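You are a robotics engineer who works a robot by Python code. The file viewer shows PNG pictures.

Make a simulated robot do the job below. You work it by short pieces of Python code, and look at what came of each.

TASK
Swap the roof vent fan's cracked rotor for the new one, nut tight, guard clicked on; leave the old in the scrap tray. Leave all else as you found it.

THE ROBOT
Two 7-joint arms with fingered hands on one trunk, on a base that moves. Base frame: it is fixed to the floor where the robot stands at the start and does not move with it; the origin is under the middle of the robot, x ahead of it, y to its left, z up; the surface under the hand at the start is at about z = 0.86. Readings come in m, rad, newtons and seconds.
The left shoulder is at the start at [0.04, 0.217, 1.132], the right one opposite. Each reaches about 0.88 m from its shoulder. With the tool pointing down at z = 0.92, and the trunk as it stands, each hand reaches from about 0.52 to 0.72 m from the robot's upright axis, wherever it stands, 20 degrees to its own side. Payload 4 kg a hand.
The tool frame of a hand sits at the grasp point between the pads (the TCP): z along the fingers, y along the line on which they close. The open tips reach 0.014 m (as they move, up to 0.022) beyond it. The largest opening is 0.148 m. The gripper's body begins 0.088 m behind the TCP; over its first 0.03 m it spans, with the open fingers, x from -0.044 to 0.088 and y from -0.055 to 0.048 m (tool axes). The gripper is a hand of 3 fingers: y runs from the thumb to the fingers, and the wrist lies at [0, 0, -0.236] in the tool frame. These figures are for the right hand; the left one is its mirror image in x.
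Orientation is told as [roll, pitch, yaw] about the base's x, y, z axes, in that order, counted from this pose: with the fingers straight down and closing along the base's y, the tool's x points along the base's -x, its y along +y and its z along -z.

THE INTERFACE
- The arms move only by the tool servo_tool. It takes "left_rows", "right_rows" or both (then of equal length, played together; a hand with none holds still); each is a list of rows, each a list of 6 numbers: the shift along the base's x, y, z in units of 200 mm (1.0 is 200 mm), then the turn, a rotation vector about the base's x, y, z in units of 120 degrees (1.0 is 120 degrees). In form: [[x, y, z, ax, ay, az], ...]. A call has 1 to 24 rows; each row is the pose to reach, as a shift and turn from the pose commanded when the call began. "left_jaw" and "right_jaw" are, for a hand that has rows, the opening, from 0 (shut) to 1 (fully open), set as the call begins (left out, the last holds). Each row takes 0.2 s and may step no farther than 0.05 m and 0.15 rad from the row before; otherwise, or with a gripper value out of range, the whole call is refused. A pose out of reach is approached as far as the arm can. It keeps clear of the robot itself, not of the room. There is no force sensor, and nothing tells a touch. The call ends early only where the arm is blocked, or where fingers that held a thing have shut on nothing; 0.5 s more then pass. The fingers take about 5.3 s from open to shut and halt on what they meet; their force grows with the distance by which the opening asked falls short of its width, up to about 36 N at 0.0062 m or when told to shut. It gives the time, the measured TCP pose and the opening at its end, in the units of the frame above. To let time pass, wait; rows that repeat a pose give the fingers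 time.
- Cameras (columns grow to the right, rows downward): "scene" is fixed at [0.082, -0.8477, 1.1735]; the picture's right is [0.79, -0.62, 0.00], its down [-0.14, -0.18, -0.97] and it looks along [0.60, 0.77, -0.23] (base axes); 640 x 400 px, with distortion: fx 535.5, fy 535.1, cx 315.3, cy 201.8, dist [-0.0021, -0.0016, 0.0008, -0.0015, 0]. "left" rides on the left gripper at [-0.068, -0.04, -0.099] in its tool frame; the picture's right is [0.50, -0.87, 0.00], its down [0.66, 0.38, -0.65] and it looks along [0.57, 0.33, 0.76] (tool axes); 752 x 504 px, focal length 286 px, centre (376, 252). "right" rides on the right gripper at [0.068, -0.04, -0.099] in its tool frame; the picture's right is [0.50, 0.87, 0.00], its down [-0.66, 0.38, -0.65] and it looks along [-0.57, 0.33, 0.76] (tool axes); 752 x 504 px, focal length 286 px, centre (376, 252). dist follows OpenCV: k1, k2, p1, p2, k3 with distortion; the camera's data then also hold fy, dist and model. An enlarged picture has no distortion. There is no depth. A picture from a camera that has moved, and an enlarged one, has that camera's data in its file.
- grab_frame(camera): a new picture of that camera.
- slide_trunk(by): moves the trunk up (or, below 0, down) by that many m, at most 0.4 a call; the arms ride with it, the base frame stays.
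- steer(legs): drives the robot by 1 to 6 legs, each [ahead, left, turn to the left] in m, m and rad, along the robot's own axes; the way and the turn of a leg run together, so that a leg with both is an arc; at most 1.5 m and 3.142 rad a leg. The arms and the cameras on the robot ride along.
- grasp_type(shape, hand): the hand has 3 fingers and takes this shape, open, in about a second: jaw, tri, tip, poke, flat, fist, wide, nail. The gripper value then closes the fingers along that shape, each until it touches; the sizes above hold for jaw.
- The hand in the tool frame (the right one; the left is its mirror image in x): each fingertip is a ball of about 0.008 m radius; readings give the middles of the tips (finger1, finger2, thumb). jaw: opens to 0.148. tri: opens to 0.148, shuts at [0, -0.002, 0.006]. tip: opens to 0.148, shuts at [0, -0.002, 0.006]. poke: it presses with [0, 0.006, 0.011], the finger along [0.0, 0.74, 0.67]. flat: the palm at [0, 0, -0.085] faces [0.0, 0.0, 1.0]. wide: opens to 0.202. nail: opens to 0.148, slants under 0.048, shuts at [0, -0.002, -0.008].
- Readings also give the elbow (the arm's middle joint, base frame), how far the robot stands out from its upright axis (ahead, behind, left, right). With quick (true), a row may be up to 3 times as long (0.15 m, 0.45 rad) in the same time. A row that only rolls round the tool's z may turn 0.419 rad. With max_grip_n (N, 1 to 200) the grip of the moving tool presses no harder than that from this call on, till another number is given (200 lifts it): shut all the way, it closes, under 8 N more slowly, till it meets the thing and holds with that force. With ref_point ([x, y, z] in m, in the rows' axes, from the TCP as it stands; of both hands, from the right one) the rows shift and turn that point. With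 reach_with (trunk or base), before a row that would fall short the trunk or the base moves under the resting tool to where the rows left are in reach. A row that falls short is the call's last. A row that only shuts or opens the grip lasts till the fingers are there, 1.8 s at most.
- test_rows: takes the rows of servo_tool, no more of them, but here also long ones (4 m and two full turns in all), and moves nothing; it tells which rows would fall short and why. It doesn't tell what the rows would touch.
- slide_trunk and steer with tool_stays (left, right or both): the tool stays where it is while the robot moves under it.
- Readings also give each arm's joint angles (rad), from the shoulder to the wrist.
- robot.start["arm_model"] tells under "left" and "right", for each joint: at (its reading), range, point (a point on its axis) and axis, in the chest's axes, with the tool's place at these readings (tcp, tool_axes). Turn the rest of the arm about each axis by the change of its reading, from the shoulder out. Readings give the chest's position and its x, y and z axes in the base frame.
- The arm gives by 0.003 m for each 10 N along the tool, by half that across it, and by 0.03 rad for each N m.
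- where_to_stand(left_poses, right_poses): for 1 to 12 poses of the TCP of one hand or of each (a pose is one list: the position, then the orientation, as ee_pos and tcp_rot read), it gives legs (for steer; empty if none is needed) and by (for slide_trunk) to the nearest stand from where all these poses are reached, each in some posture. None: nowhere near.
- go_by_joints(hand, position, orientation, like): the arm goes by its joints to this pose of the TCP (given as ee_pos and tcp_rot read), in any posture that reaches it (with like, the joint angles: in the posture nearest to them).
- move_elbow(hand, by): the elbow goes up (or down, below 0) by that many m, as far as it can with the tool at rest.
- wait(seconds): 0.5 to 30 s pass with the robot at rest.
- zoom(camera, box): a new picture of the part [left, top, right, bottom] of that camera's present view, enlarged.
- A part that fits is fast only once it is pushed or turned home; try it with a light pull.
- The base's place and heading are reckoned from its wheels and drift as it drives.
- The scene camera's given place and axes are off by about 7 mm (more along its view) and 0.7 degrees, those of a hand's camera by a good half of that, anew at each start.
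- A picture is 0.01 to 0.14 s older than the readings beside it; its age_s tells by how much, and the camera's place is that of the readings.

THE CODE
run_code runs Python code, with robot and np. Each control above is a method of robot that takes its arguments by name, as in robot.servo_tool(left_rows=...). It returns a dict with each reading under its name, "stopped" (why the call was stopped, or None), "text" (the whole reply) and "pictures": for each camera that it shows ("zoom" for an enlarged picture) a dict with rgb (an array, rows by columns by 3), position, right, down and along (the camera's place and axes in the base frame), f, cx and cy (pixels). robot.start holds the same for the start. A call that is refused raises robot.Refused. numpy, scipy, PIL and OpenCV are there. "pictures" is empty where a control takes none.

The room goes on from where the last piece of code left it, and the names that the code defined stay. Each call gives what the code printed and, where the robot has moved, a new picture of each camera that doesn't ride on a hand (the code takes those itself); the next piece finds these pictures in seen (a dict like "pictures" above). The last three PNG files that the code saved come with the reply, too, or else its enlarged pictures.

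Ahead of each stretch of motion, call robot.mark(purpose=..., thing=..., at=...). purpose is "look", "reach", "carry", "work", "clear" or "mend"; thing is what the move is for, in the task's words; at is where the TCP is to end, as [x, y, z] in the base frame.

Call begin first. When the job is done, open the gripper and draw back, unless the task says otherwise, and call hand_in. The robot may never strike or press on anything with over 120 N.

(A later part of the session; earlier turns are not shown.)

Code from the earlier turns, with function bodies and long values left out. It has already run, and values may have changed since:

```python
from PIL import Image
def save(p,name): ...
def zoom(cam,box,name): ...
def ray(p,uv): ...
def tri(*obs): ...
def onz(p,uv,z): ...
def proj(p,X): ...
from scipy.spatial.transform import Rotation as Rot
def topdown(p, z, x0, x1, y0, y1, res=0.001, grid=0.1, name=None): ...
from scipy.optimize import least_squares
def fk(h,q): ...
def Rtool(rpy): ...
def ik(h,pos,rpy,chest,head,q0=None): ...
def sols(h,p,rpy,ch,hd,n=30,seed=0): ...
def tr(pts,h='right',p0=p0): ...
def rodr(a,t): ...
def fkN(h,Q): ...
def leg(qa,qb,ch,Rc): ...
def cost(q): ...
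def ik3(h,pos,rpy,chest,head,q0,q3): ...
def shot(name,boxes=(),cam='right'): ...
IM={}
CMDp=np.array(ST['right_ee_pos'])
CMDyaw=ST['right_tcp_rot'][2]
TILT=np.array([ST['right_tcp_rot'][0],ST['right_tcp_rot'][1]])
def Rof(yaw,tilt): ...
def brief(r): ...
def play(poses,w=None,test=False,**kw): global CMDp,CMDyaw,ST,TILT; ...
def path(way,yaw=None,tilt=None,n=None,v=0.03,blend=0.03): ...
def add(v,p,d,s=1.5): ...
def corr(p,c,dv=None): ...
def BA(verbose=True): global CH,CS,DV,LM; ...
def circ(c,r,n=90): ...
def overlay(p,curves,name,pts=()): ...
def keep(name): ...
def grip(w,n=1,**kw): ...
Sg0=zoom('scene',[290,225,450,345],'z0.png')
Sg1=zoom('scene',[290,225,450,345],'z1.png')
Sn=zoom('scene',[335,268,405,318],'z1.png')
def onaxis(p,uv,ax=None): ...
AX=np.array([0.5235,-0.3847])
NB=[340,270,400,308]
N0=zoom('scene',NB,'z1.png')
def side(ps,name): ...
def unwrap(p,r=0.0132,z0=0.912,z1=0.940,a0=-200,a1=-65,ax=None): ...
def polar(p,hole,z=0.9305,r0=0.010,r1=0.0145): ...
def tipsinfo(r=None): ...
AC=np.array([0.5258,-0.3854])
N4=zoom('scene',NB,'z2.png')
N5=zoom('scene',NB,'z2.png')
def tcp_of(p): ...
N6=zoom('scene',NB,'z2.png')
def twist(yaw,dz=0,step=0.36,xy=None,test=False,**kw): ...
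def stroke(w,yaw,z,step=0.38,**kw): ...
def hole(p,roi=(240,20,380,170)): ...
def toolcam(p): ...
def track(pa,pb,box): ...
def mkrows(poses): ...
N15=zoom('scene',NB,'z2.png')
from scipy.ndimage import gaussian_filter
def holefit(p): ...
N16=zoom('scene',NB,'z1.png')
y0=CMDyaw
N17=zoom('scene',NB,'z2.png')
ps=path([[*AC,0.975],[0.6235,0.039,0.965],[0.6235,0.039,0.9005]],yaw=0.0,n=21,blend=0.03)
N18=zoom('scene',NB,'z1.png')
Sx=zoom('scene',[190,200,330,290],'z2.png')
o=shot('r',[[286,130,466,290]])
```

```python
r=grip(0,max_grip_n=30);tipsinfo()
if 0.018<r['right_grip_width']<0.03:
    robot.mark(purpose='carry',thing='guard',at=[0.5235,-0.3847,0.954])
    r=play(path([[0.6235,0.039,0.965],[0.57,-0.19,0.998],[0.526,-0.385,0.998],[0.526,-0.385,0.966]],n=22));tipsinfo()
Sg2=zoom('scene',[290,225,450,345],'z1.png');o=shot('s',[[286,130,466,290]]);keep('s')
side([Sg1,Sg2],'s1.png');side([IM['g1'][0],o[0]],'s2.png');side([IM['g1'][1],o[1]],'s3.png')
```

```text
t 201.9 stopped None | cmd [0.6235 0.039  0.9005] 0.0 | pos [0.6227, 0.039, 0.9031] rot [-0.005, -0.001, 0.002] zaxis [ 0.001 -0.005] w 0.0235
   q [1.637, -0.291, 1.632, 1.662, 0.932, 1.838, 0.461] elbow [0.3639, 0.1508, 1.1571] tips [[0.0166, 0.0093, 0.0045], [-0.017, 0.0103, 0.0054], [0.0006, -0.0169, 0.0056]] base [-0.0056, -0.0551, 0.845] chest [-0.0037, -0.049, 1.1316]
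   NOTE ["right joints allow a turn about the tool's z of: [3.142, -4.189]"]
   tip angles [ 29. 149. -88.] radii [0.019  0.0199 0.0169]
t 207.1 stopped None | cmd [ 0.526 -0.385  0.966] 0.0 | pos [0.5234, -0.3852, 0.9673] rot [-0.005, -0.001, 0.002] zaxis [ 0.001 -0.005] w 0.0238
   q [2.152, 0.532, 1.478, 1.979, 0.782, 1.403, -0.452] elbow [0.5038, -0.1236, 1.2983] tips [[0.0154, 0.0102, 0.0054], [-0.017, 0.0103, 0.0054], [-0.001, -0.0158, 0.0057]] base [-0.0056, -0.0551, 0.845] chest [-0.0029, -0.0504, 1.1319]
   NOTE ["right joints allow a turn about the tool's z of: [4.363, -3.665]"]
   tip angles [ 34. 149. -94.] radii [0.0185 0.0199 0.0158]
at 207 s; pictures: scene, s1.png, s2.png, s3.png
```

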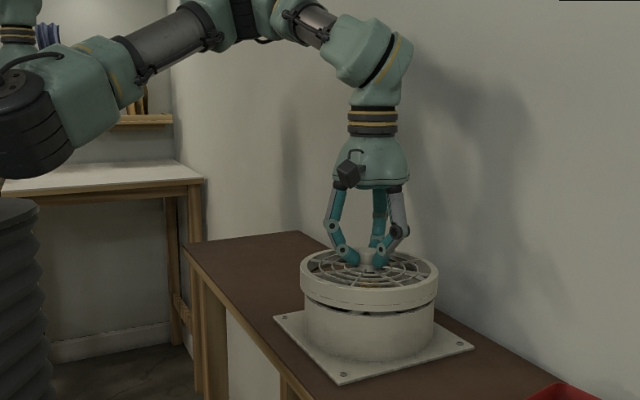

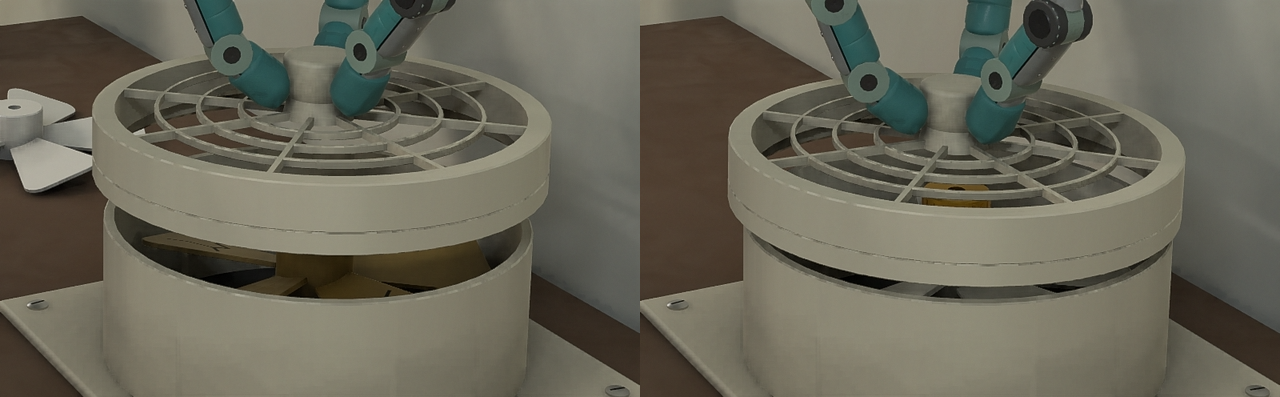

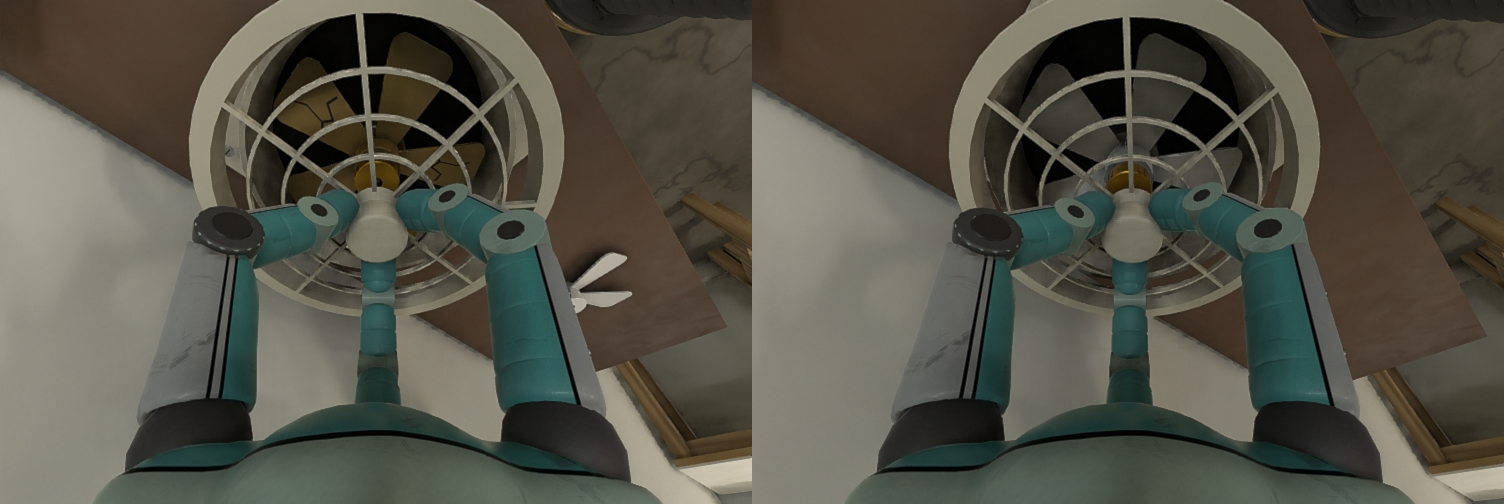

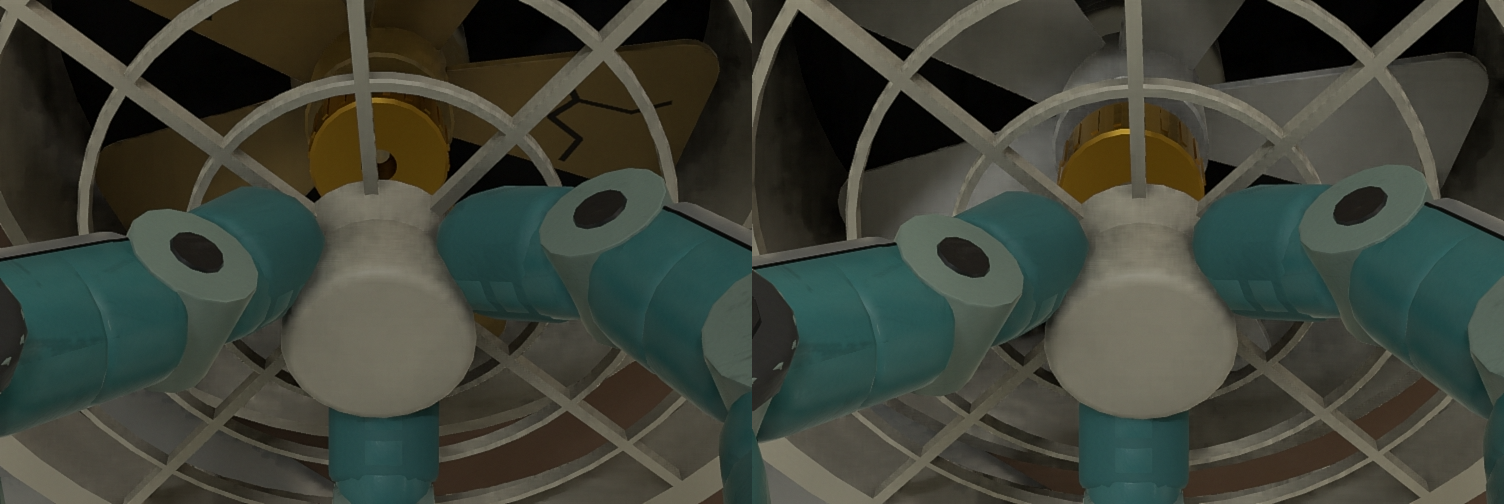

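```python
from scipy.ndimage import map_coordinates
def ringpts(x,r,dz=0,n=120):
    return x[:3]+Rot.from_rotvec([x[3],x[4],0]).apply(circ([0,0,dz],r,n))
def fit_guard(obs,x0):
    ang={k:np.arctan2(*(LM[k][:2]-AX)[::-1]) for k in ['s%d'%i for i in range(1,8)]}
    a1=np.angle(np.mean([np.exp(1j*(ang['s%d'%i]+(i-1)*np.pi/4)) for i in range(1,8)]))
    def P3(x,i):
        a=a1-(i-1)*np.pi/4+x[5];return x[:3]+Rot.from_rotvec([x[3],x[4],0]).apply([0.0772*np.cos(a),0.0772*np.sin(a),0])
    f=lambda x:np.ravel([(proj(p,P3(x,i))-uv)/s for p,d,s in obs for i,uv in d.items()])
    s=least_squares(f,x0,x_scale=1e-3);print(s.x,'rms',np.sqrt((s.fun**2).mean()).round(2));return s.x
hs=corr(IM['s'][0],CH);hg=corr(IM['g1'][0],CH)
x=fit_guard([(corr(Sg2,CS),{0:(260,201),1:(127,158),2:(127,113),5:(487,117),6:(519,164),7:(428,202)},1.5),(hs,{0:(374,18),1:(524,91),7:(235,99),3:(472,287),5:(296,284)},1)],np.r_[AX,0.952,0,0,0])
x1=fit_guard([(corr(Sg1,CS),{0:(271,172),1:(135,136),2:(126,92),5:(485,86),6:(526,130),7:(441,169)},1.5),(hg,{0:(360,14),1:(514,81),7:(224,103),3:(473,283),5:(297,288)},1)],np.r_[AX,0.963,0,0,0])
def edges(p,row,lo,hi):
    im=gaussian_filter(np.asarray(p['rgb']).astype(float),(1,0.7,0));g=np.abs(np.diff(im[row],axis=0)).sum(1)
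    return [a+np.argmax(g[a:b])+.5 for a,b in (lo,hi)]
Sg3=zoom('scene',[292,240,446,330],'z1.png')
overlay(corr(Sg2,CS),[ringpts(x,0.0855),ringpts(x,0.0855,-0.026),circ([*AX,0.9205],0.0812)],'z1.png')
overlay(corr(Sg0,CS),[circ([*AX,0.938],0.0855),circ([*AX,0.912],0.0855)],'z2.png')
```

```text
[ 0.5241 -0.3824  0.9508  0.0027  0.0292 -0.0289] rms 1.41
[ 0.5247 -0.3844  0.9623 -0.0119  0.012   0.0078] rms 1.13
at 207 s; pictures: z1.png, z2.png
```

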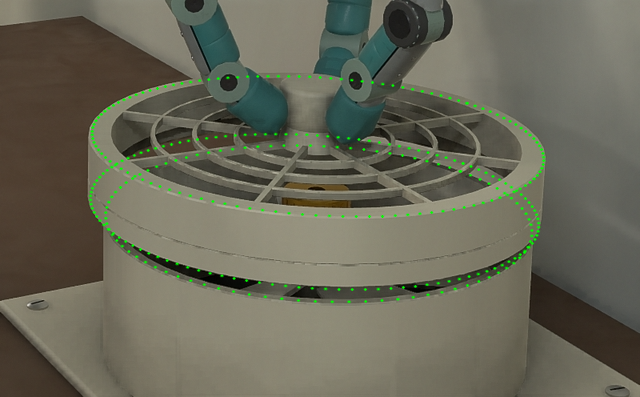

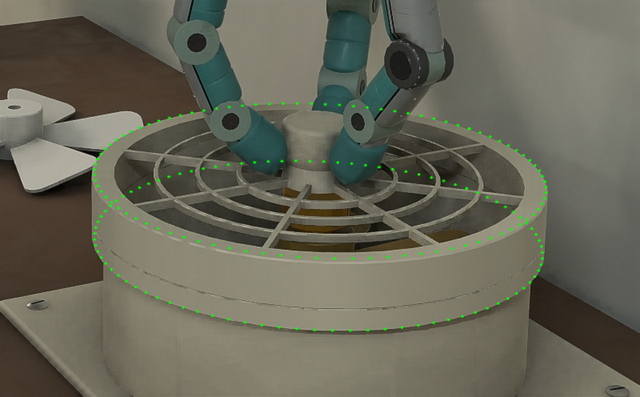

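```python
def mkrows(poses):
    return [[float(v) for v in np.r_[(np.array(p)-CMDp)/0.2,(Rof(yaw,tilt)*Rof(CMDyaw,TILT).inv()).as_rotvec()/np.radians(120)]] for p,yaw,tilt in poses]
GC=np.array([0.5258,-0.3872]);T1=np.array([0,-0.02])
robot.mark(purpose='work',thing='guard',at=[0.5235,-0.3867,0.952])
ps=[(np.r_[GC,z],0.0,T1) for z in (0.9655,0.964,0.962,0.959,0.956,0.953,0.950,0.9475,0.9455)]
r=play(ps);tipsinfo()
Sg4=zoom('scene',[290,225,450,345],'z1.png');o=shot('t',[[286,130,466,290]])
overlay(corr(Sg4,CS),[circ([*AX,0.938],0.0855),circ([*AX,0.912],0.0855)],'z1.png')
side([Sg0,Sg4],'s1.png');side([IM['g0'][0],o[0]],'s2.png')
for b in [(85,170,130,270),(270,255,370,340),(505,170,555,290)]: print(track(Sg0,Sg4,b))
```

```text
t 209.6 stopped None | cmd [ 0.5258 -0.3872  0.9455] 0.0 | pos [0.5233, -0.3865, 0.9528] rot [-0.005, -0.025, 0.003] zaxis [ 0.025  -0.0049] w 0.0238
   q [2.136, 0.557, 1.511, 1.997, 0.859, 1.37, -0.485] elbow [0.508, -0.1285, 1.2936] tips [[0.0162, 0.0097, 0.0039], [-0.017, 0.0103, 0.0054], [-0.001, -0.0158, 0.0057]] base [-0.0056, -0.0551, 0.845] chest [-0.0068, -0.0495, 1.1308]
   NOTE ["right joints allow a turn about the tool's z of: [4.363, -3.665]"]
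   tip angles [ 31. 149. -94.] radii [0.0189 0.0199 0.0158]
(0, 0, 0.98)
(0, 0, 0.98)
(0, 0, 0.98)
at 210 s; pictures: scene, z1.png, s1.png, s2.png
```

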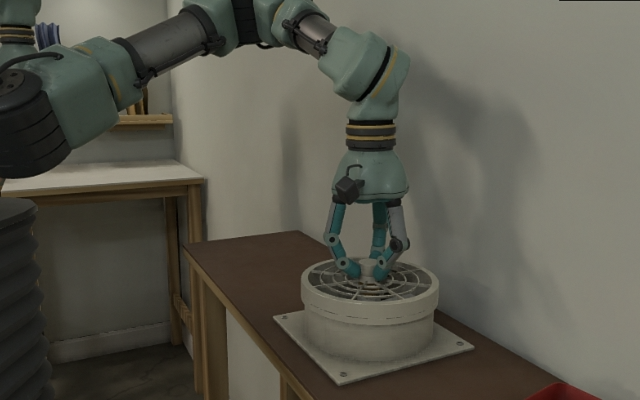

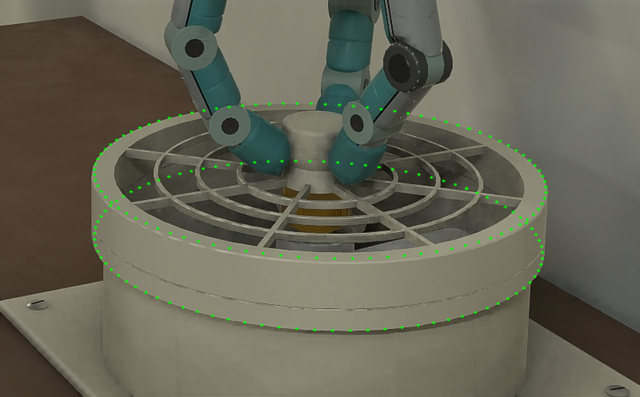

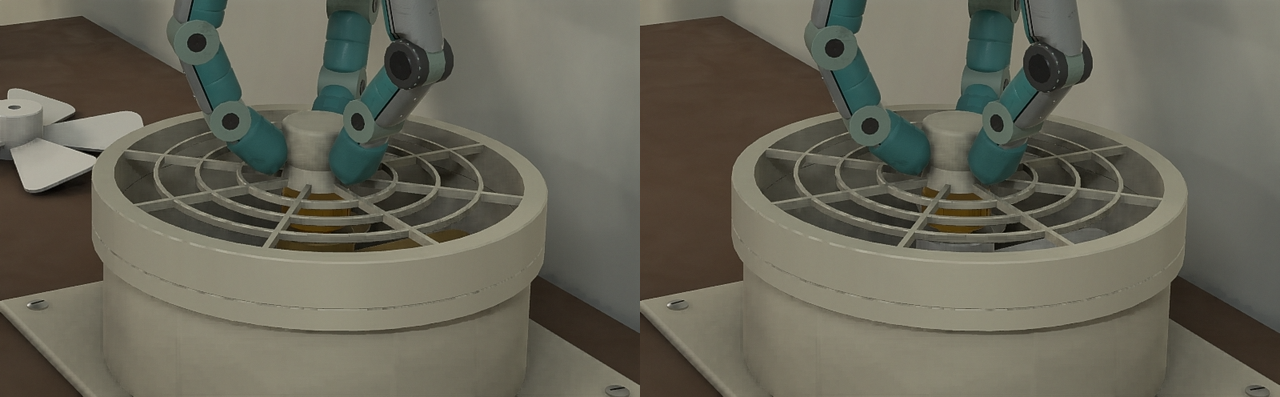

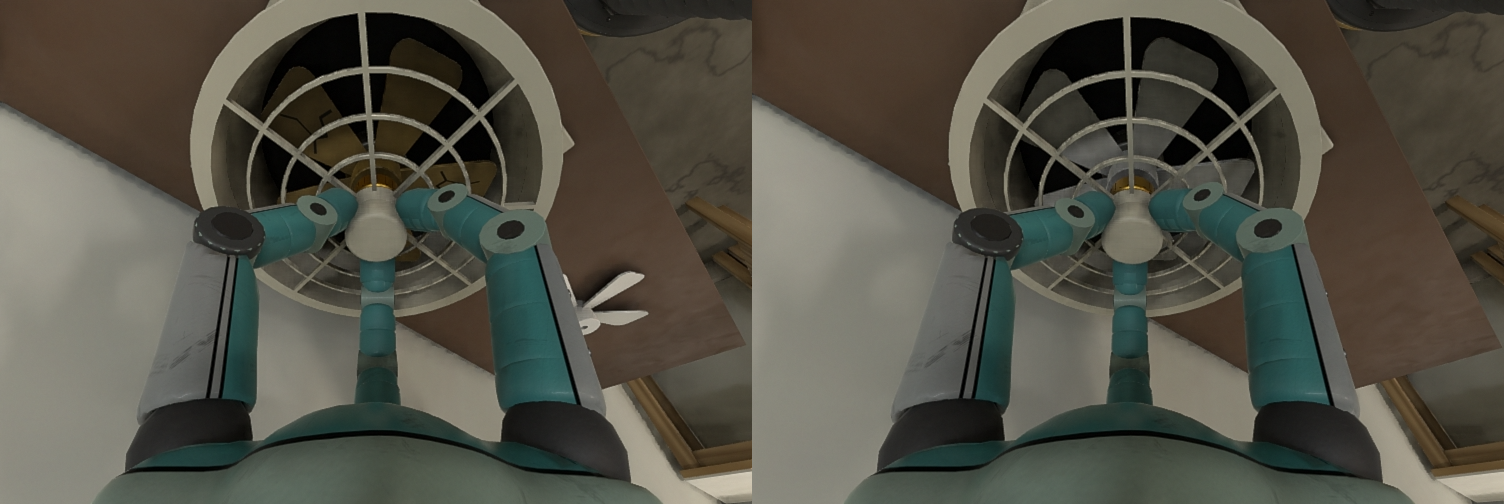

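```python
robot.mark(purpose='work',thing='guard',at=[0.5235,-0.3867,0.9565])
r=play(path([[*GC,0.9545]],n=5));tipsinfo()
Sg5=zoom('scene',[290,225,450,345],'z1.png');o=shot('u',[[286,130,466,290]])
side([Sg4,Sg5],'s1.png');side([IM['s'][1],o[1]],'s2.png')
for b in [(85,170,130,270),(270,255,370,340),(505,170,555,290)]: print(track(Sg0,Sg5,b))
print('finger joints',track(Sg4,Sg5,(175,30,215,70)),track(Sg4,Sg5,(385,45,430,92)))
print('guard in hand',track(IM['s'][1],o[1],(340,40,430,100)),track(IM['s'][1],o[1],(300,340,480,430)))
```

```text
t 211.3 stopped None | cmd [ 0.5258 -0.3872  0.9545] 0.0 | pos [0.5225, -0.3868, 0.9543] rot [-0.003, -0.021, 0.002] zaxis [ 0.021 -0.003] w 0.0235
   q [2.143, 0.553, 1.503, 2.002, 0.848, 1.374, -0.489] elbow [0.5081, -0.1273, 1.2935] tips [[0.0158, 0.0105, 0.0051], [-0.017, 0.0103, 0.0054], [-0.001, -0.0158, 0.0057]] base [-0.0056, -0.0551, 0.845] chest [-0.0032, -0.052, 1.1304]
   NOTE ["right joints allow a turn about the tool's z of: [4.363, -3.665]"]
   tip angles [ 34. 149. -94.] radii [0.019  0.0199 0.0158]
(0, 0, 0.98)
(0, 0, 0.98)
(0, 0, 0.98)
finger joints (1, -3, 0.97) (1, -2, 0.97)
guard in hand (0, -1, 0.82) (0, -1, 0.97)
at 211 s; pictures: scene, u_1.png, s1.png, s2.png
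```

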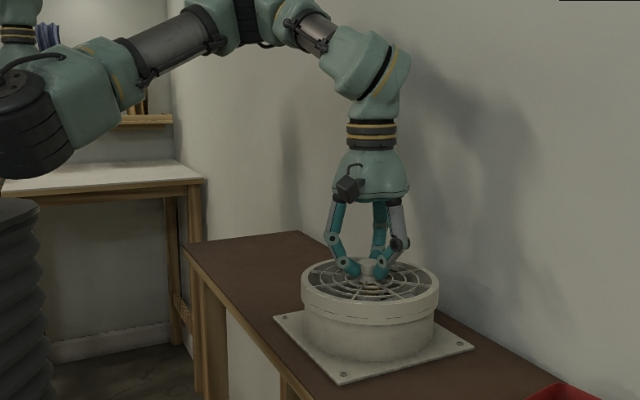

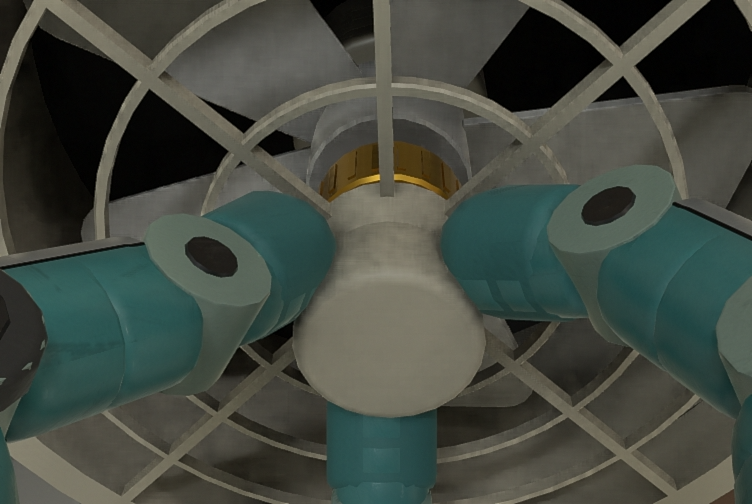

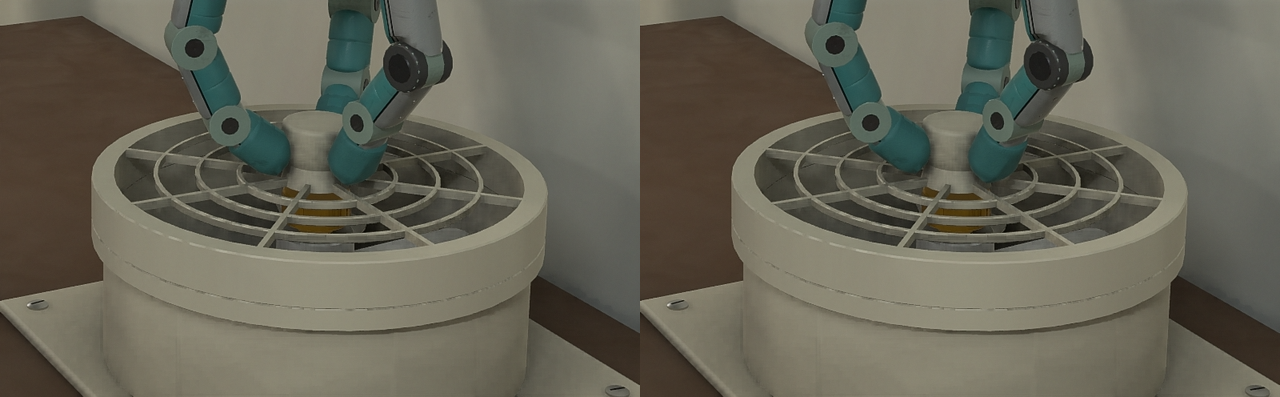

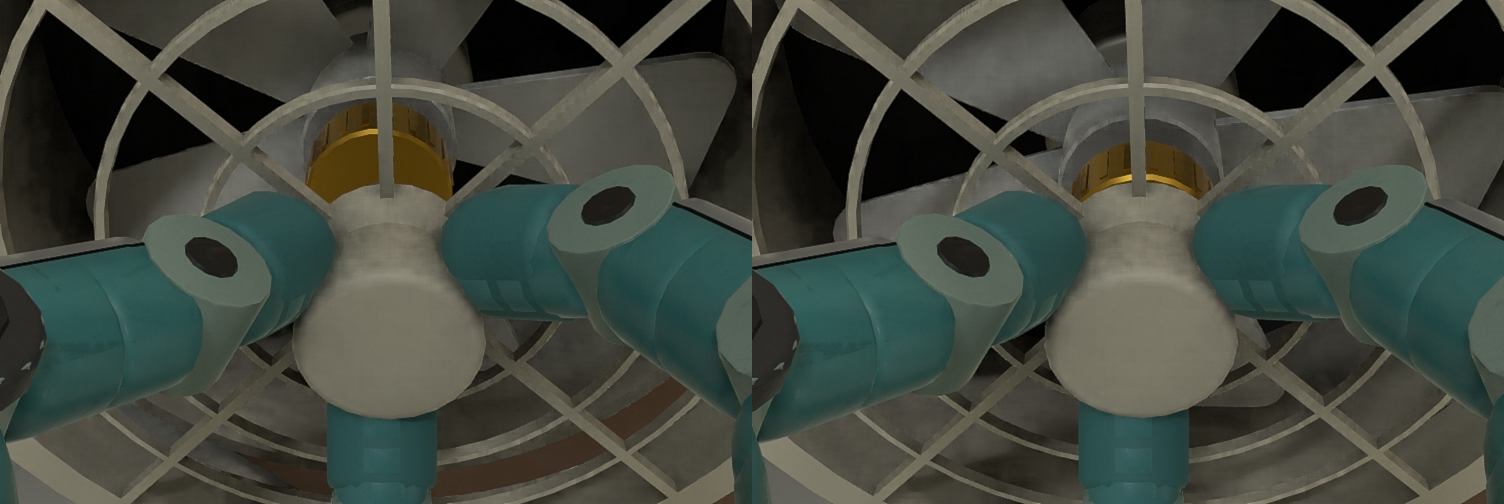

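```python
robot.mark(purpose='clear',thing='guard',at=[0.38,-0.48,1.07])
r=grip(0.046)
r=play(path([[*GC,1.01],[0.38,-0.48,1.07]],tilt=[0,0],n=12,blend=0.03),w=0.09)
Sg6=zoom('scene',[290,225,450,345],'z1.png');o=shot('v',[[265,170,480,350]])
for b in [(85,170,130,270),(270,255,370,340),(505,170,555,290)]: print(track(Sg0,Sg6,b))
side([IM['a'][0],o[0]],'s2.png');save(o[1],'s3.png');save(Sg6,'s1.png')
```

```text
t 212.4 stopped None | cmd [ 0.5258 -0.3872  0.9545] 0.0 | pos [0.5235, -0.3863, 0.9557] rot [-0.005, -0.022, 0.002] zaxis [ 0.022 -0.005] w 0.0462
   q [2.147, 0.552, 1.497, 1.998, 0.843, 1.377, -0.487] elbow [0.5065, -0.1312, 1.2944] tips [[0.0257, 0.0161, 0.0056], [-0.0267, 0.0162, 0.0059], [0.0001, -0.0301, 0.0063]] base [-0.0056, -0.0551, 0.845] chest [-0.0037, -0.0518, 1.1305]
   NOTE ["right joints allow a turn about the tool's z of: [4.363, -3.665]"]
t 215.3 stopped None | cmd [ 0.38 -0.48  1.07] 0.0 | pos [0.3767, -0.4807, 1.0708] rot [-0.005, -0.002, 0.004] zaxis [ 0.002 -0.005] w 0.0901
   q [2.615, 0.599, 0.915, 1.983, 0.44, 1.426, -0.733] elbow [0.435, -0.2216, 1.3919] tips [[0.0457, 0.0264, 0.0062], [-0.0459, 0.0263, 0.006], [0.0004, -0.0531, 0.0064]] base [-0.0056, -0.0551, 0.845] chest [-0.0044, -0.0512, 1.1299]
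   NOTE ["right joints allow a turn about the tool's z of: [5.061, -2.793]"]
(0, 0, 0.97)
(0, 0, 0.98)
(0, 0, 0.94)
at 215 s; pictures: scene, s2.png, s3.png, s1.png
```

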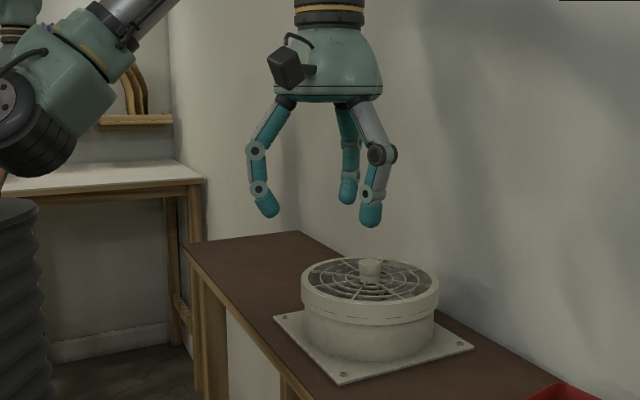

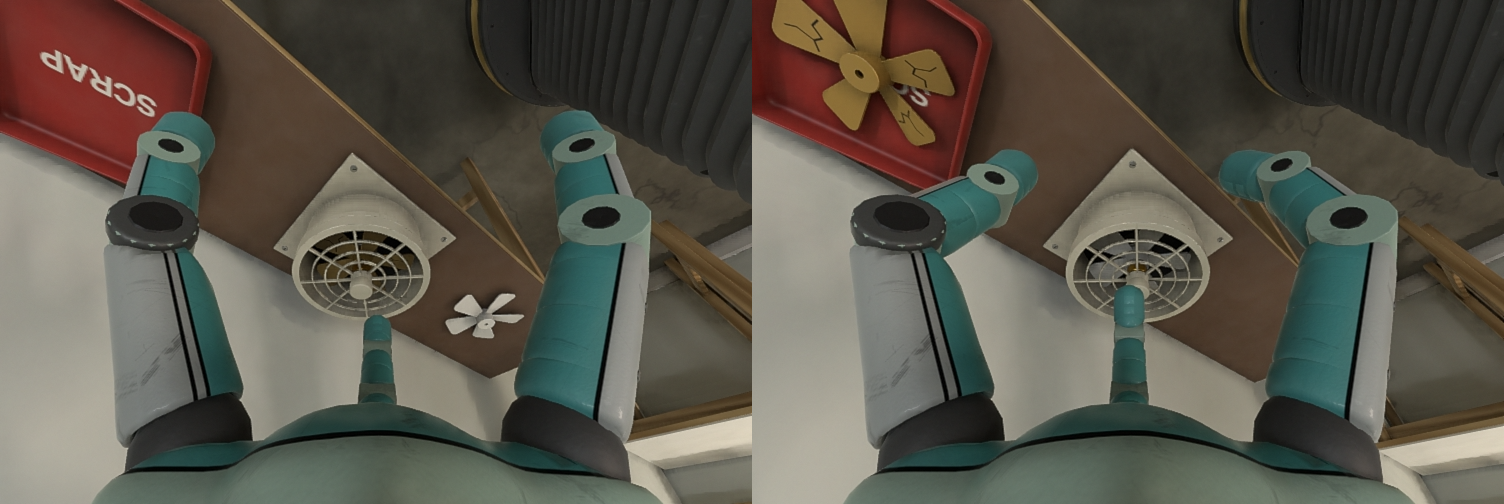

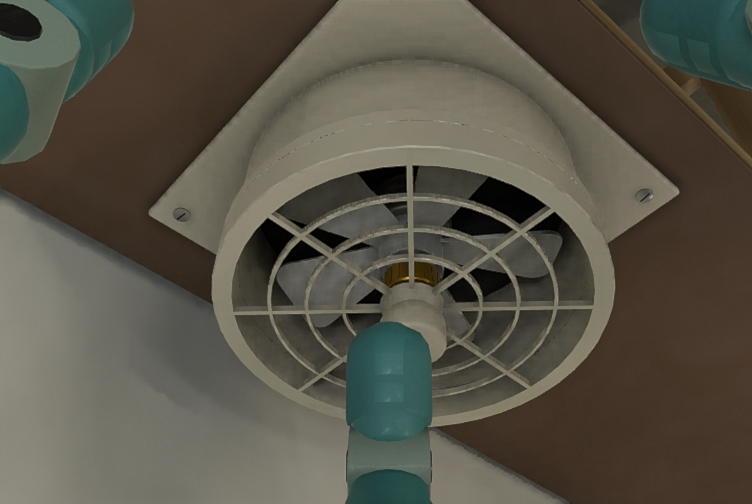

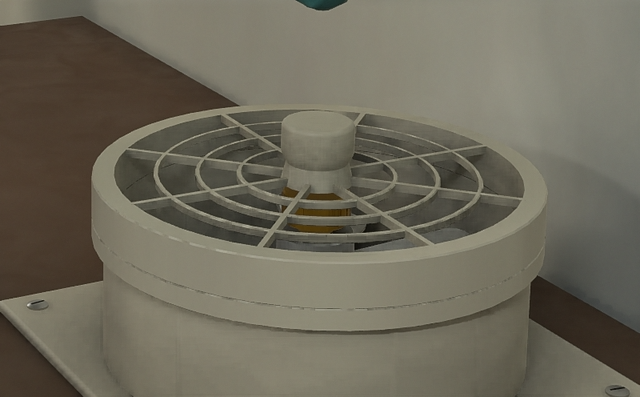

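Request:
hand_in()

```text
Handed in.
```

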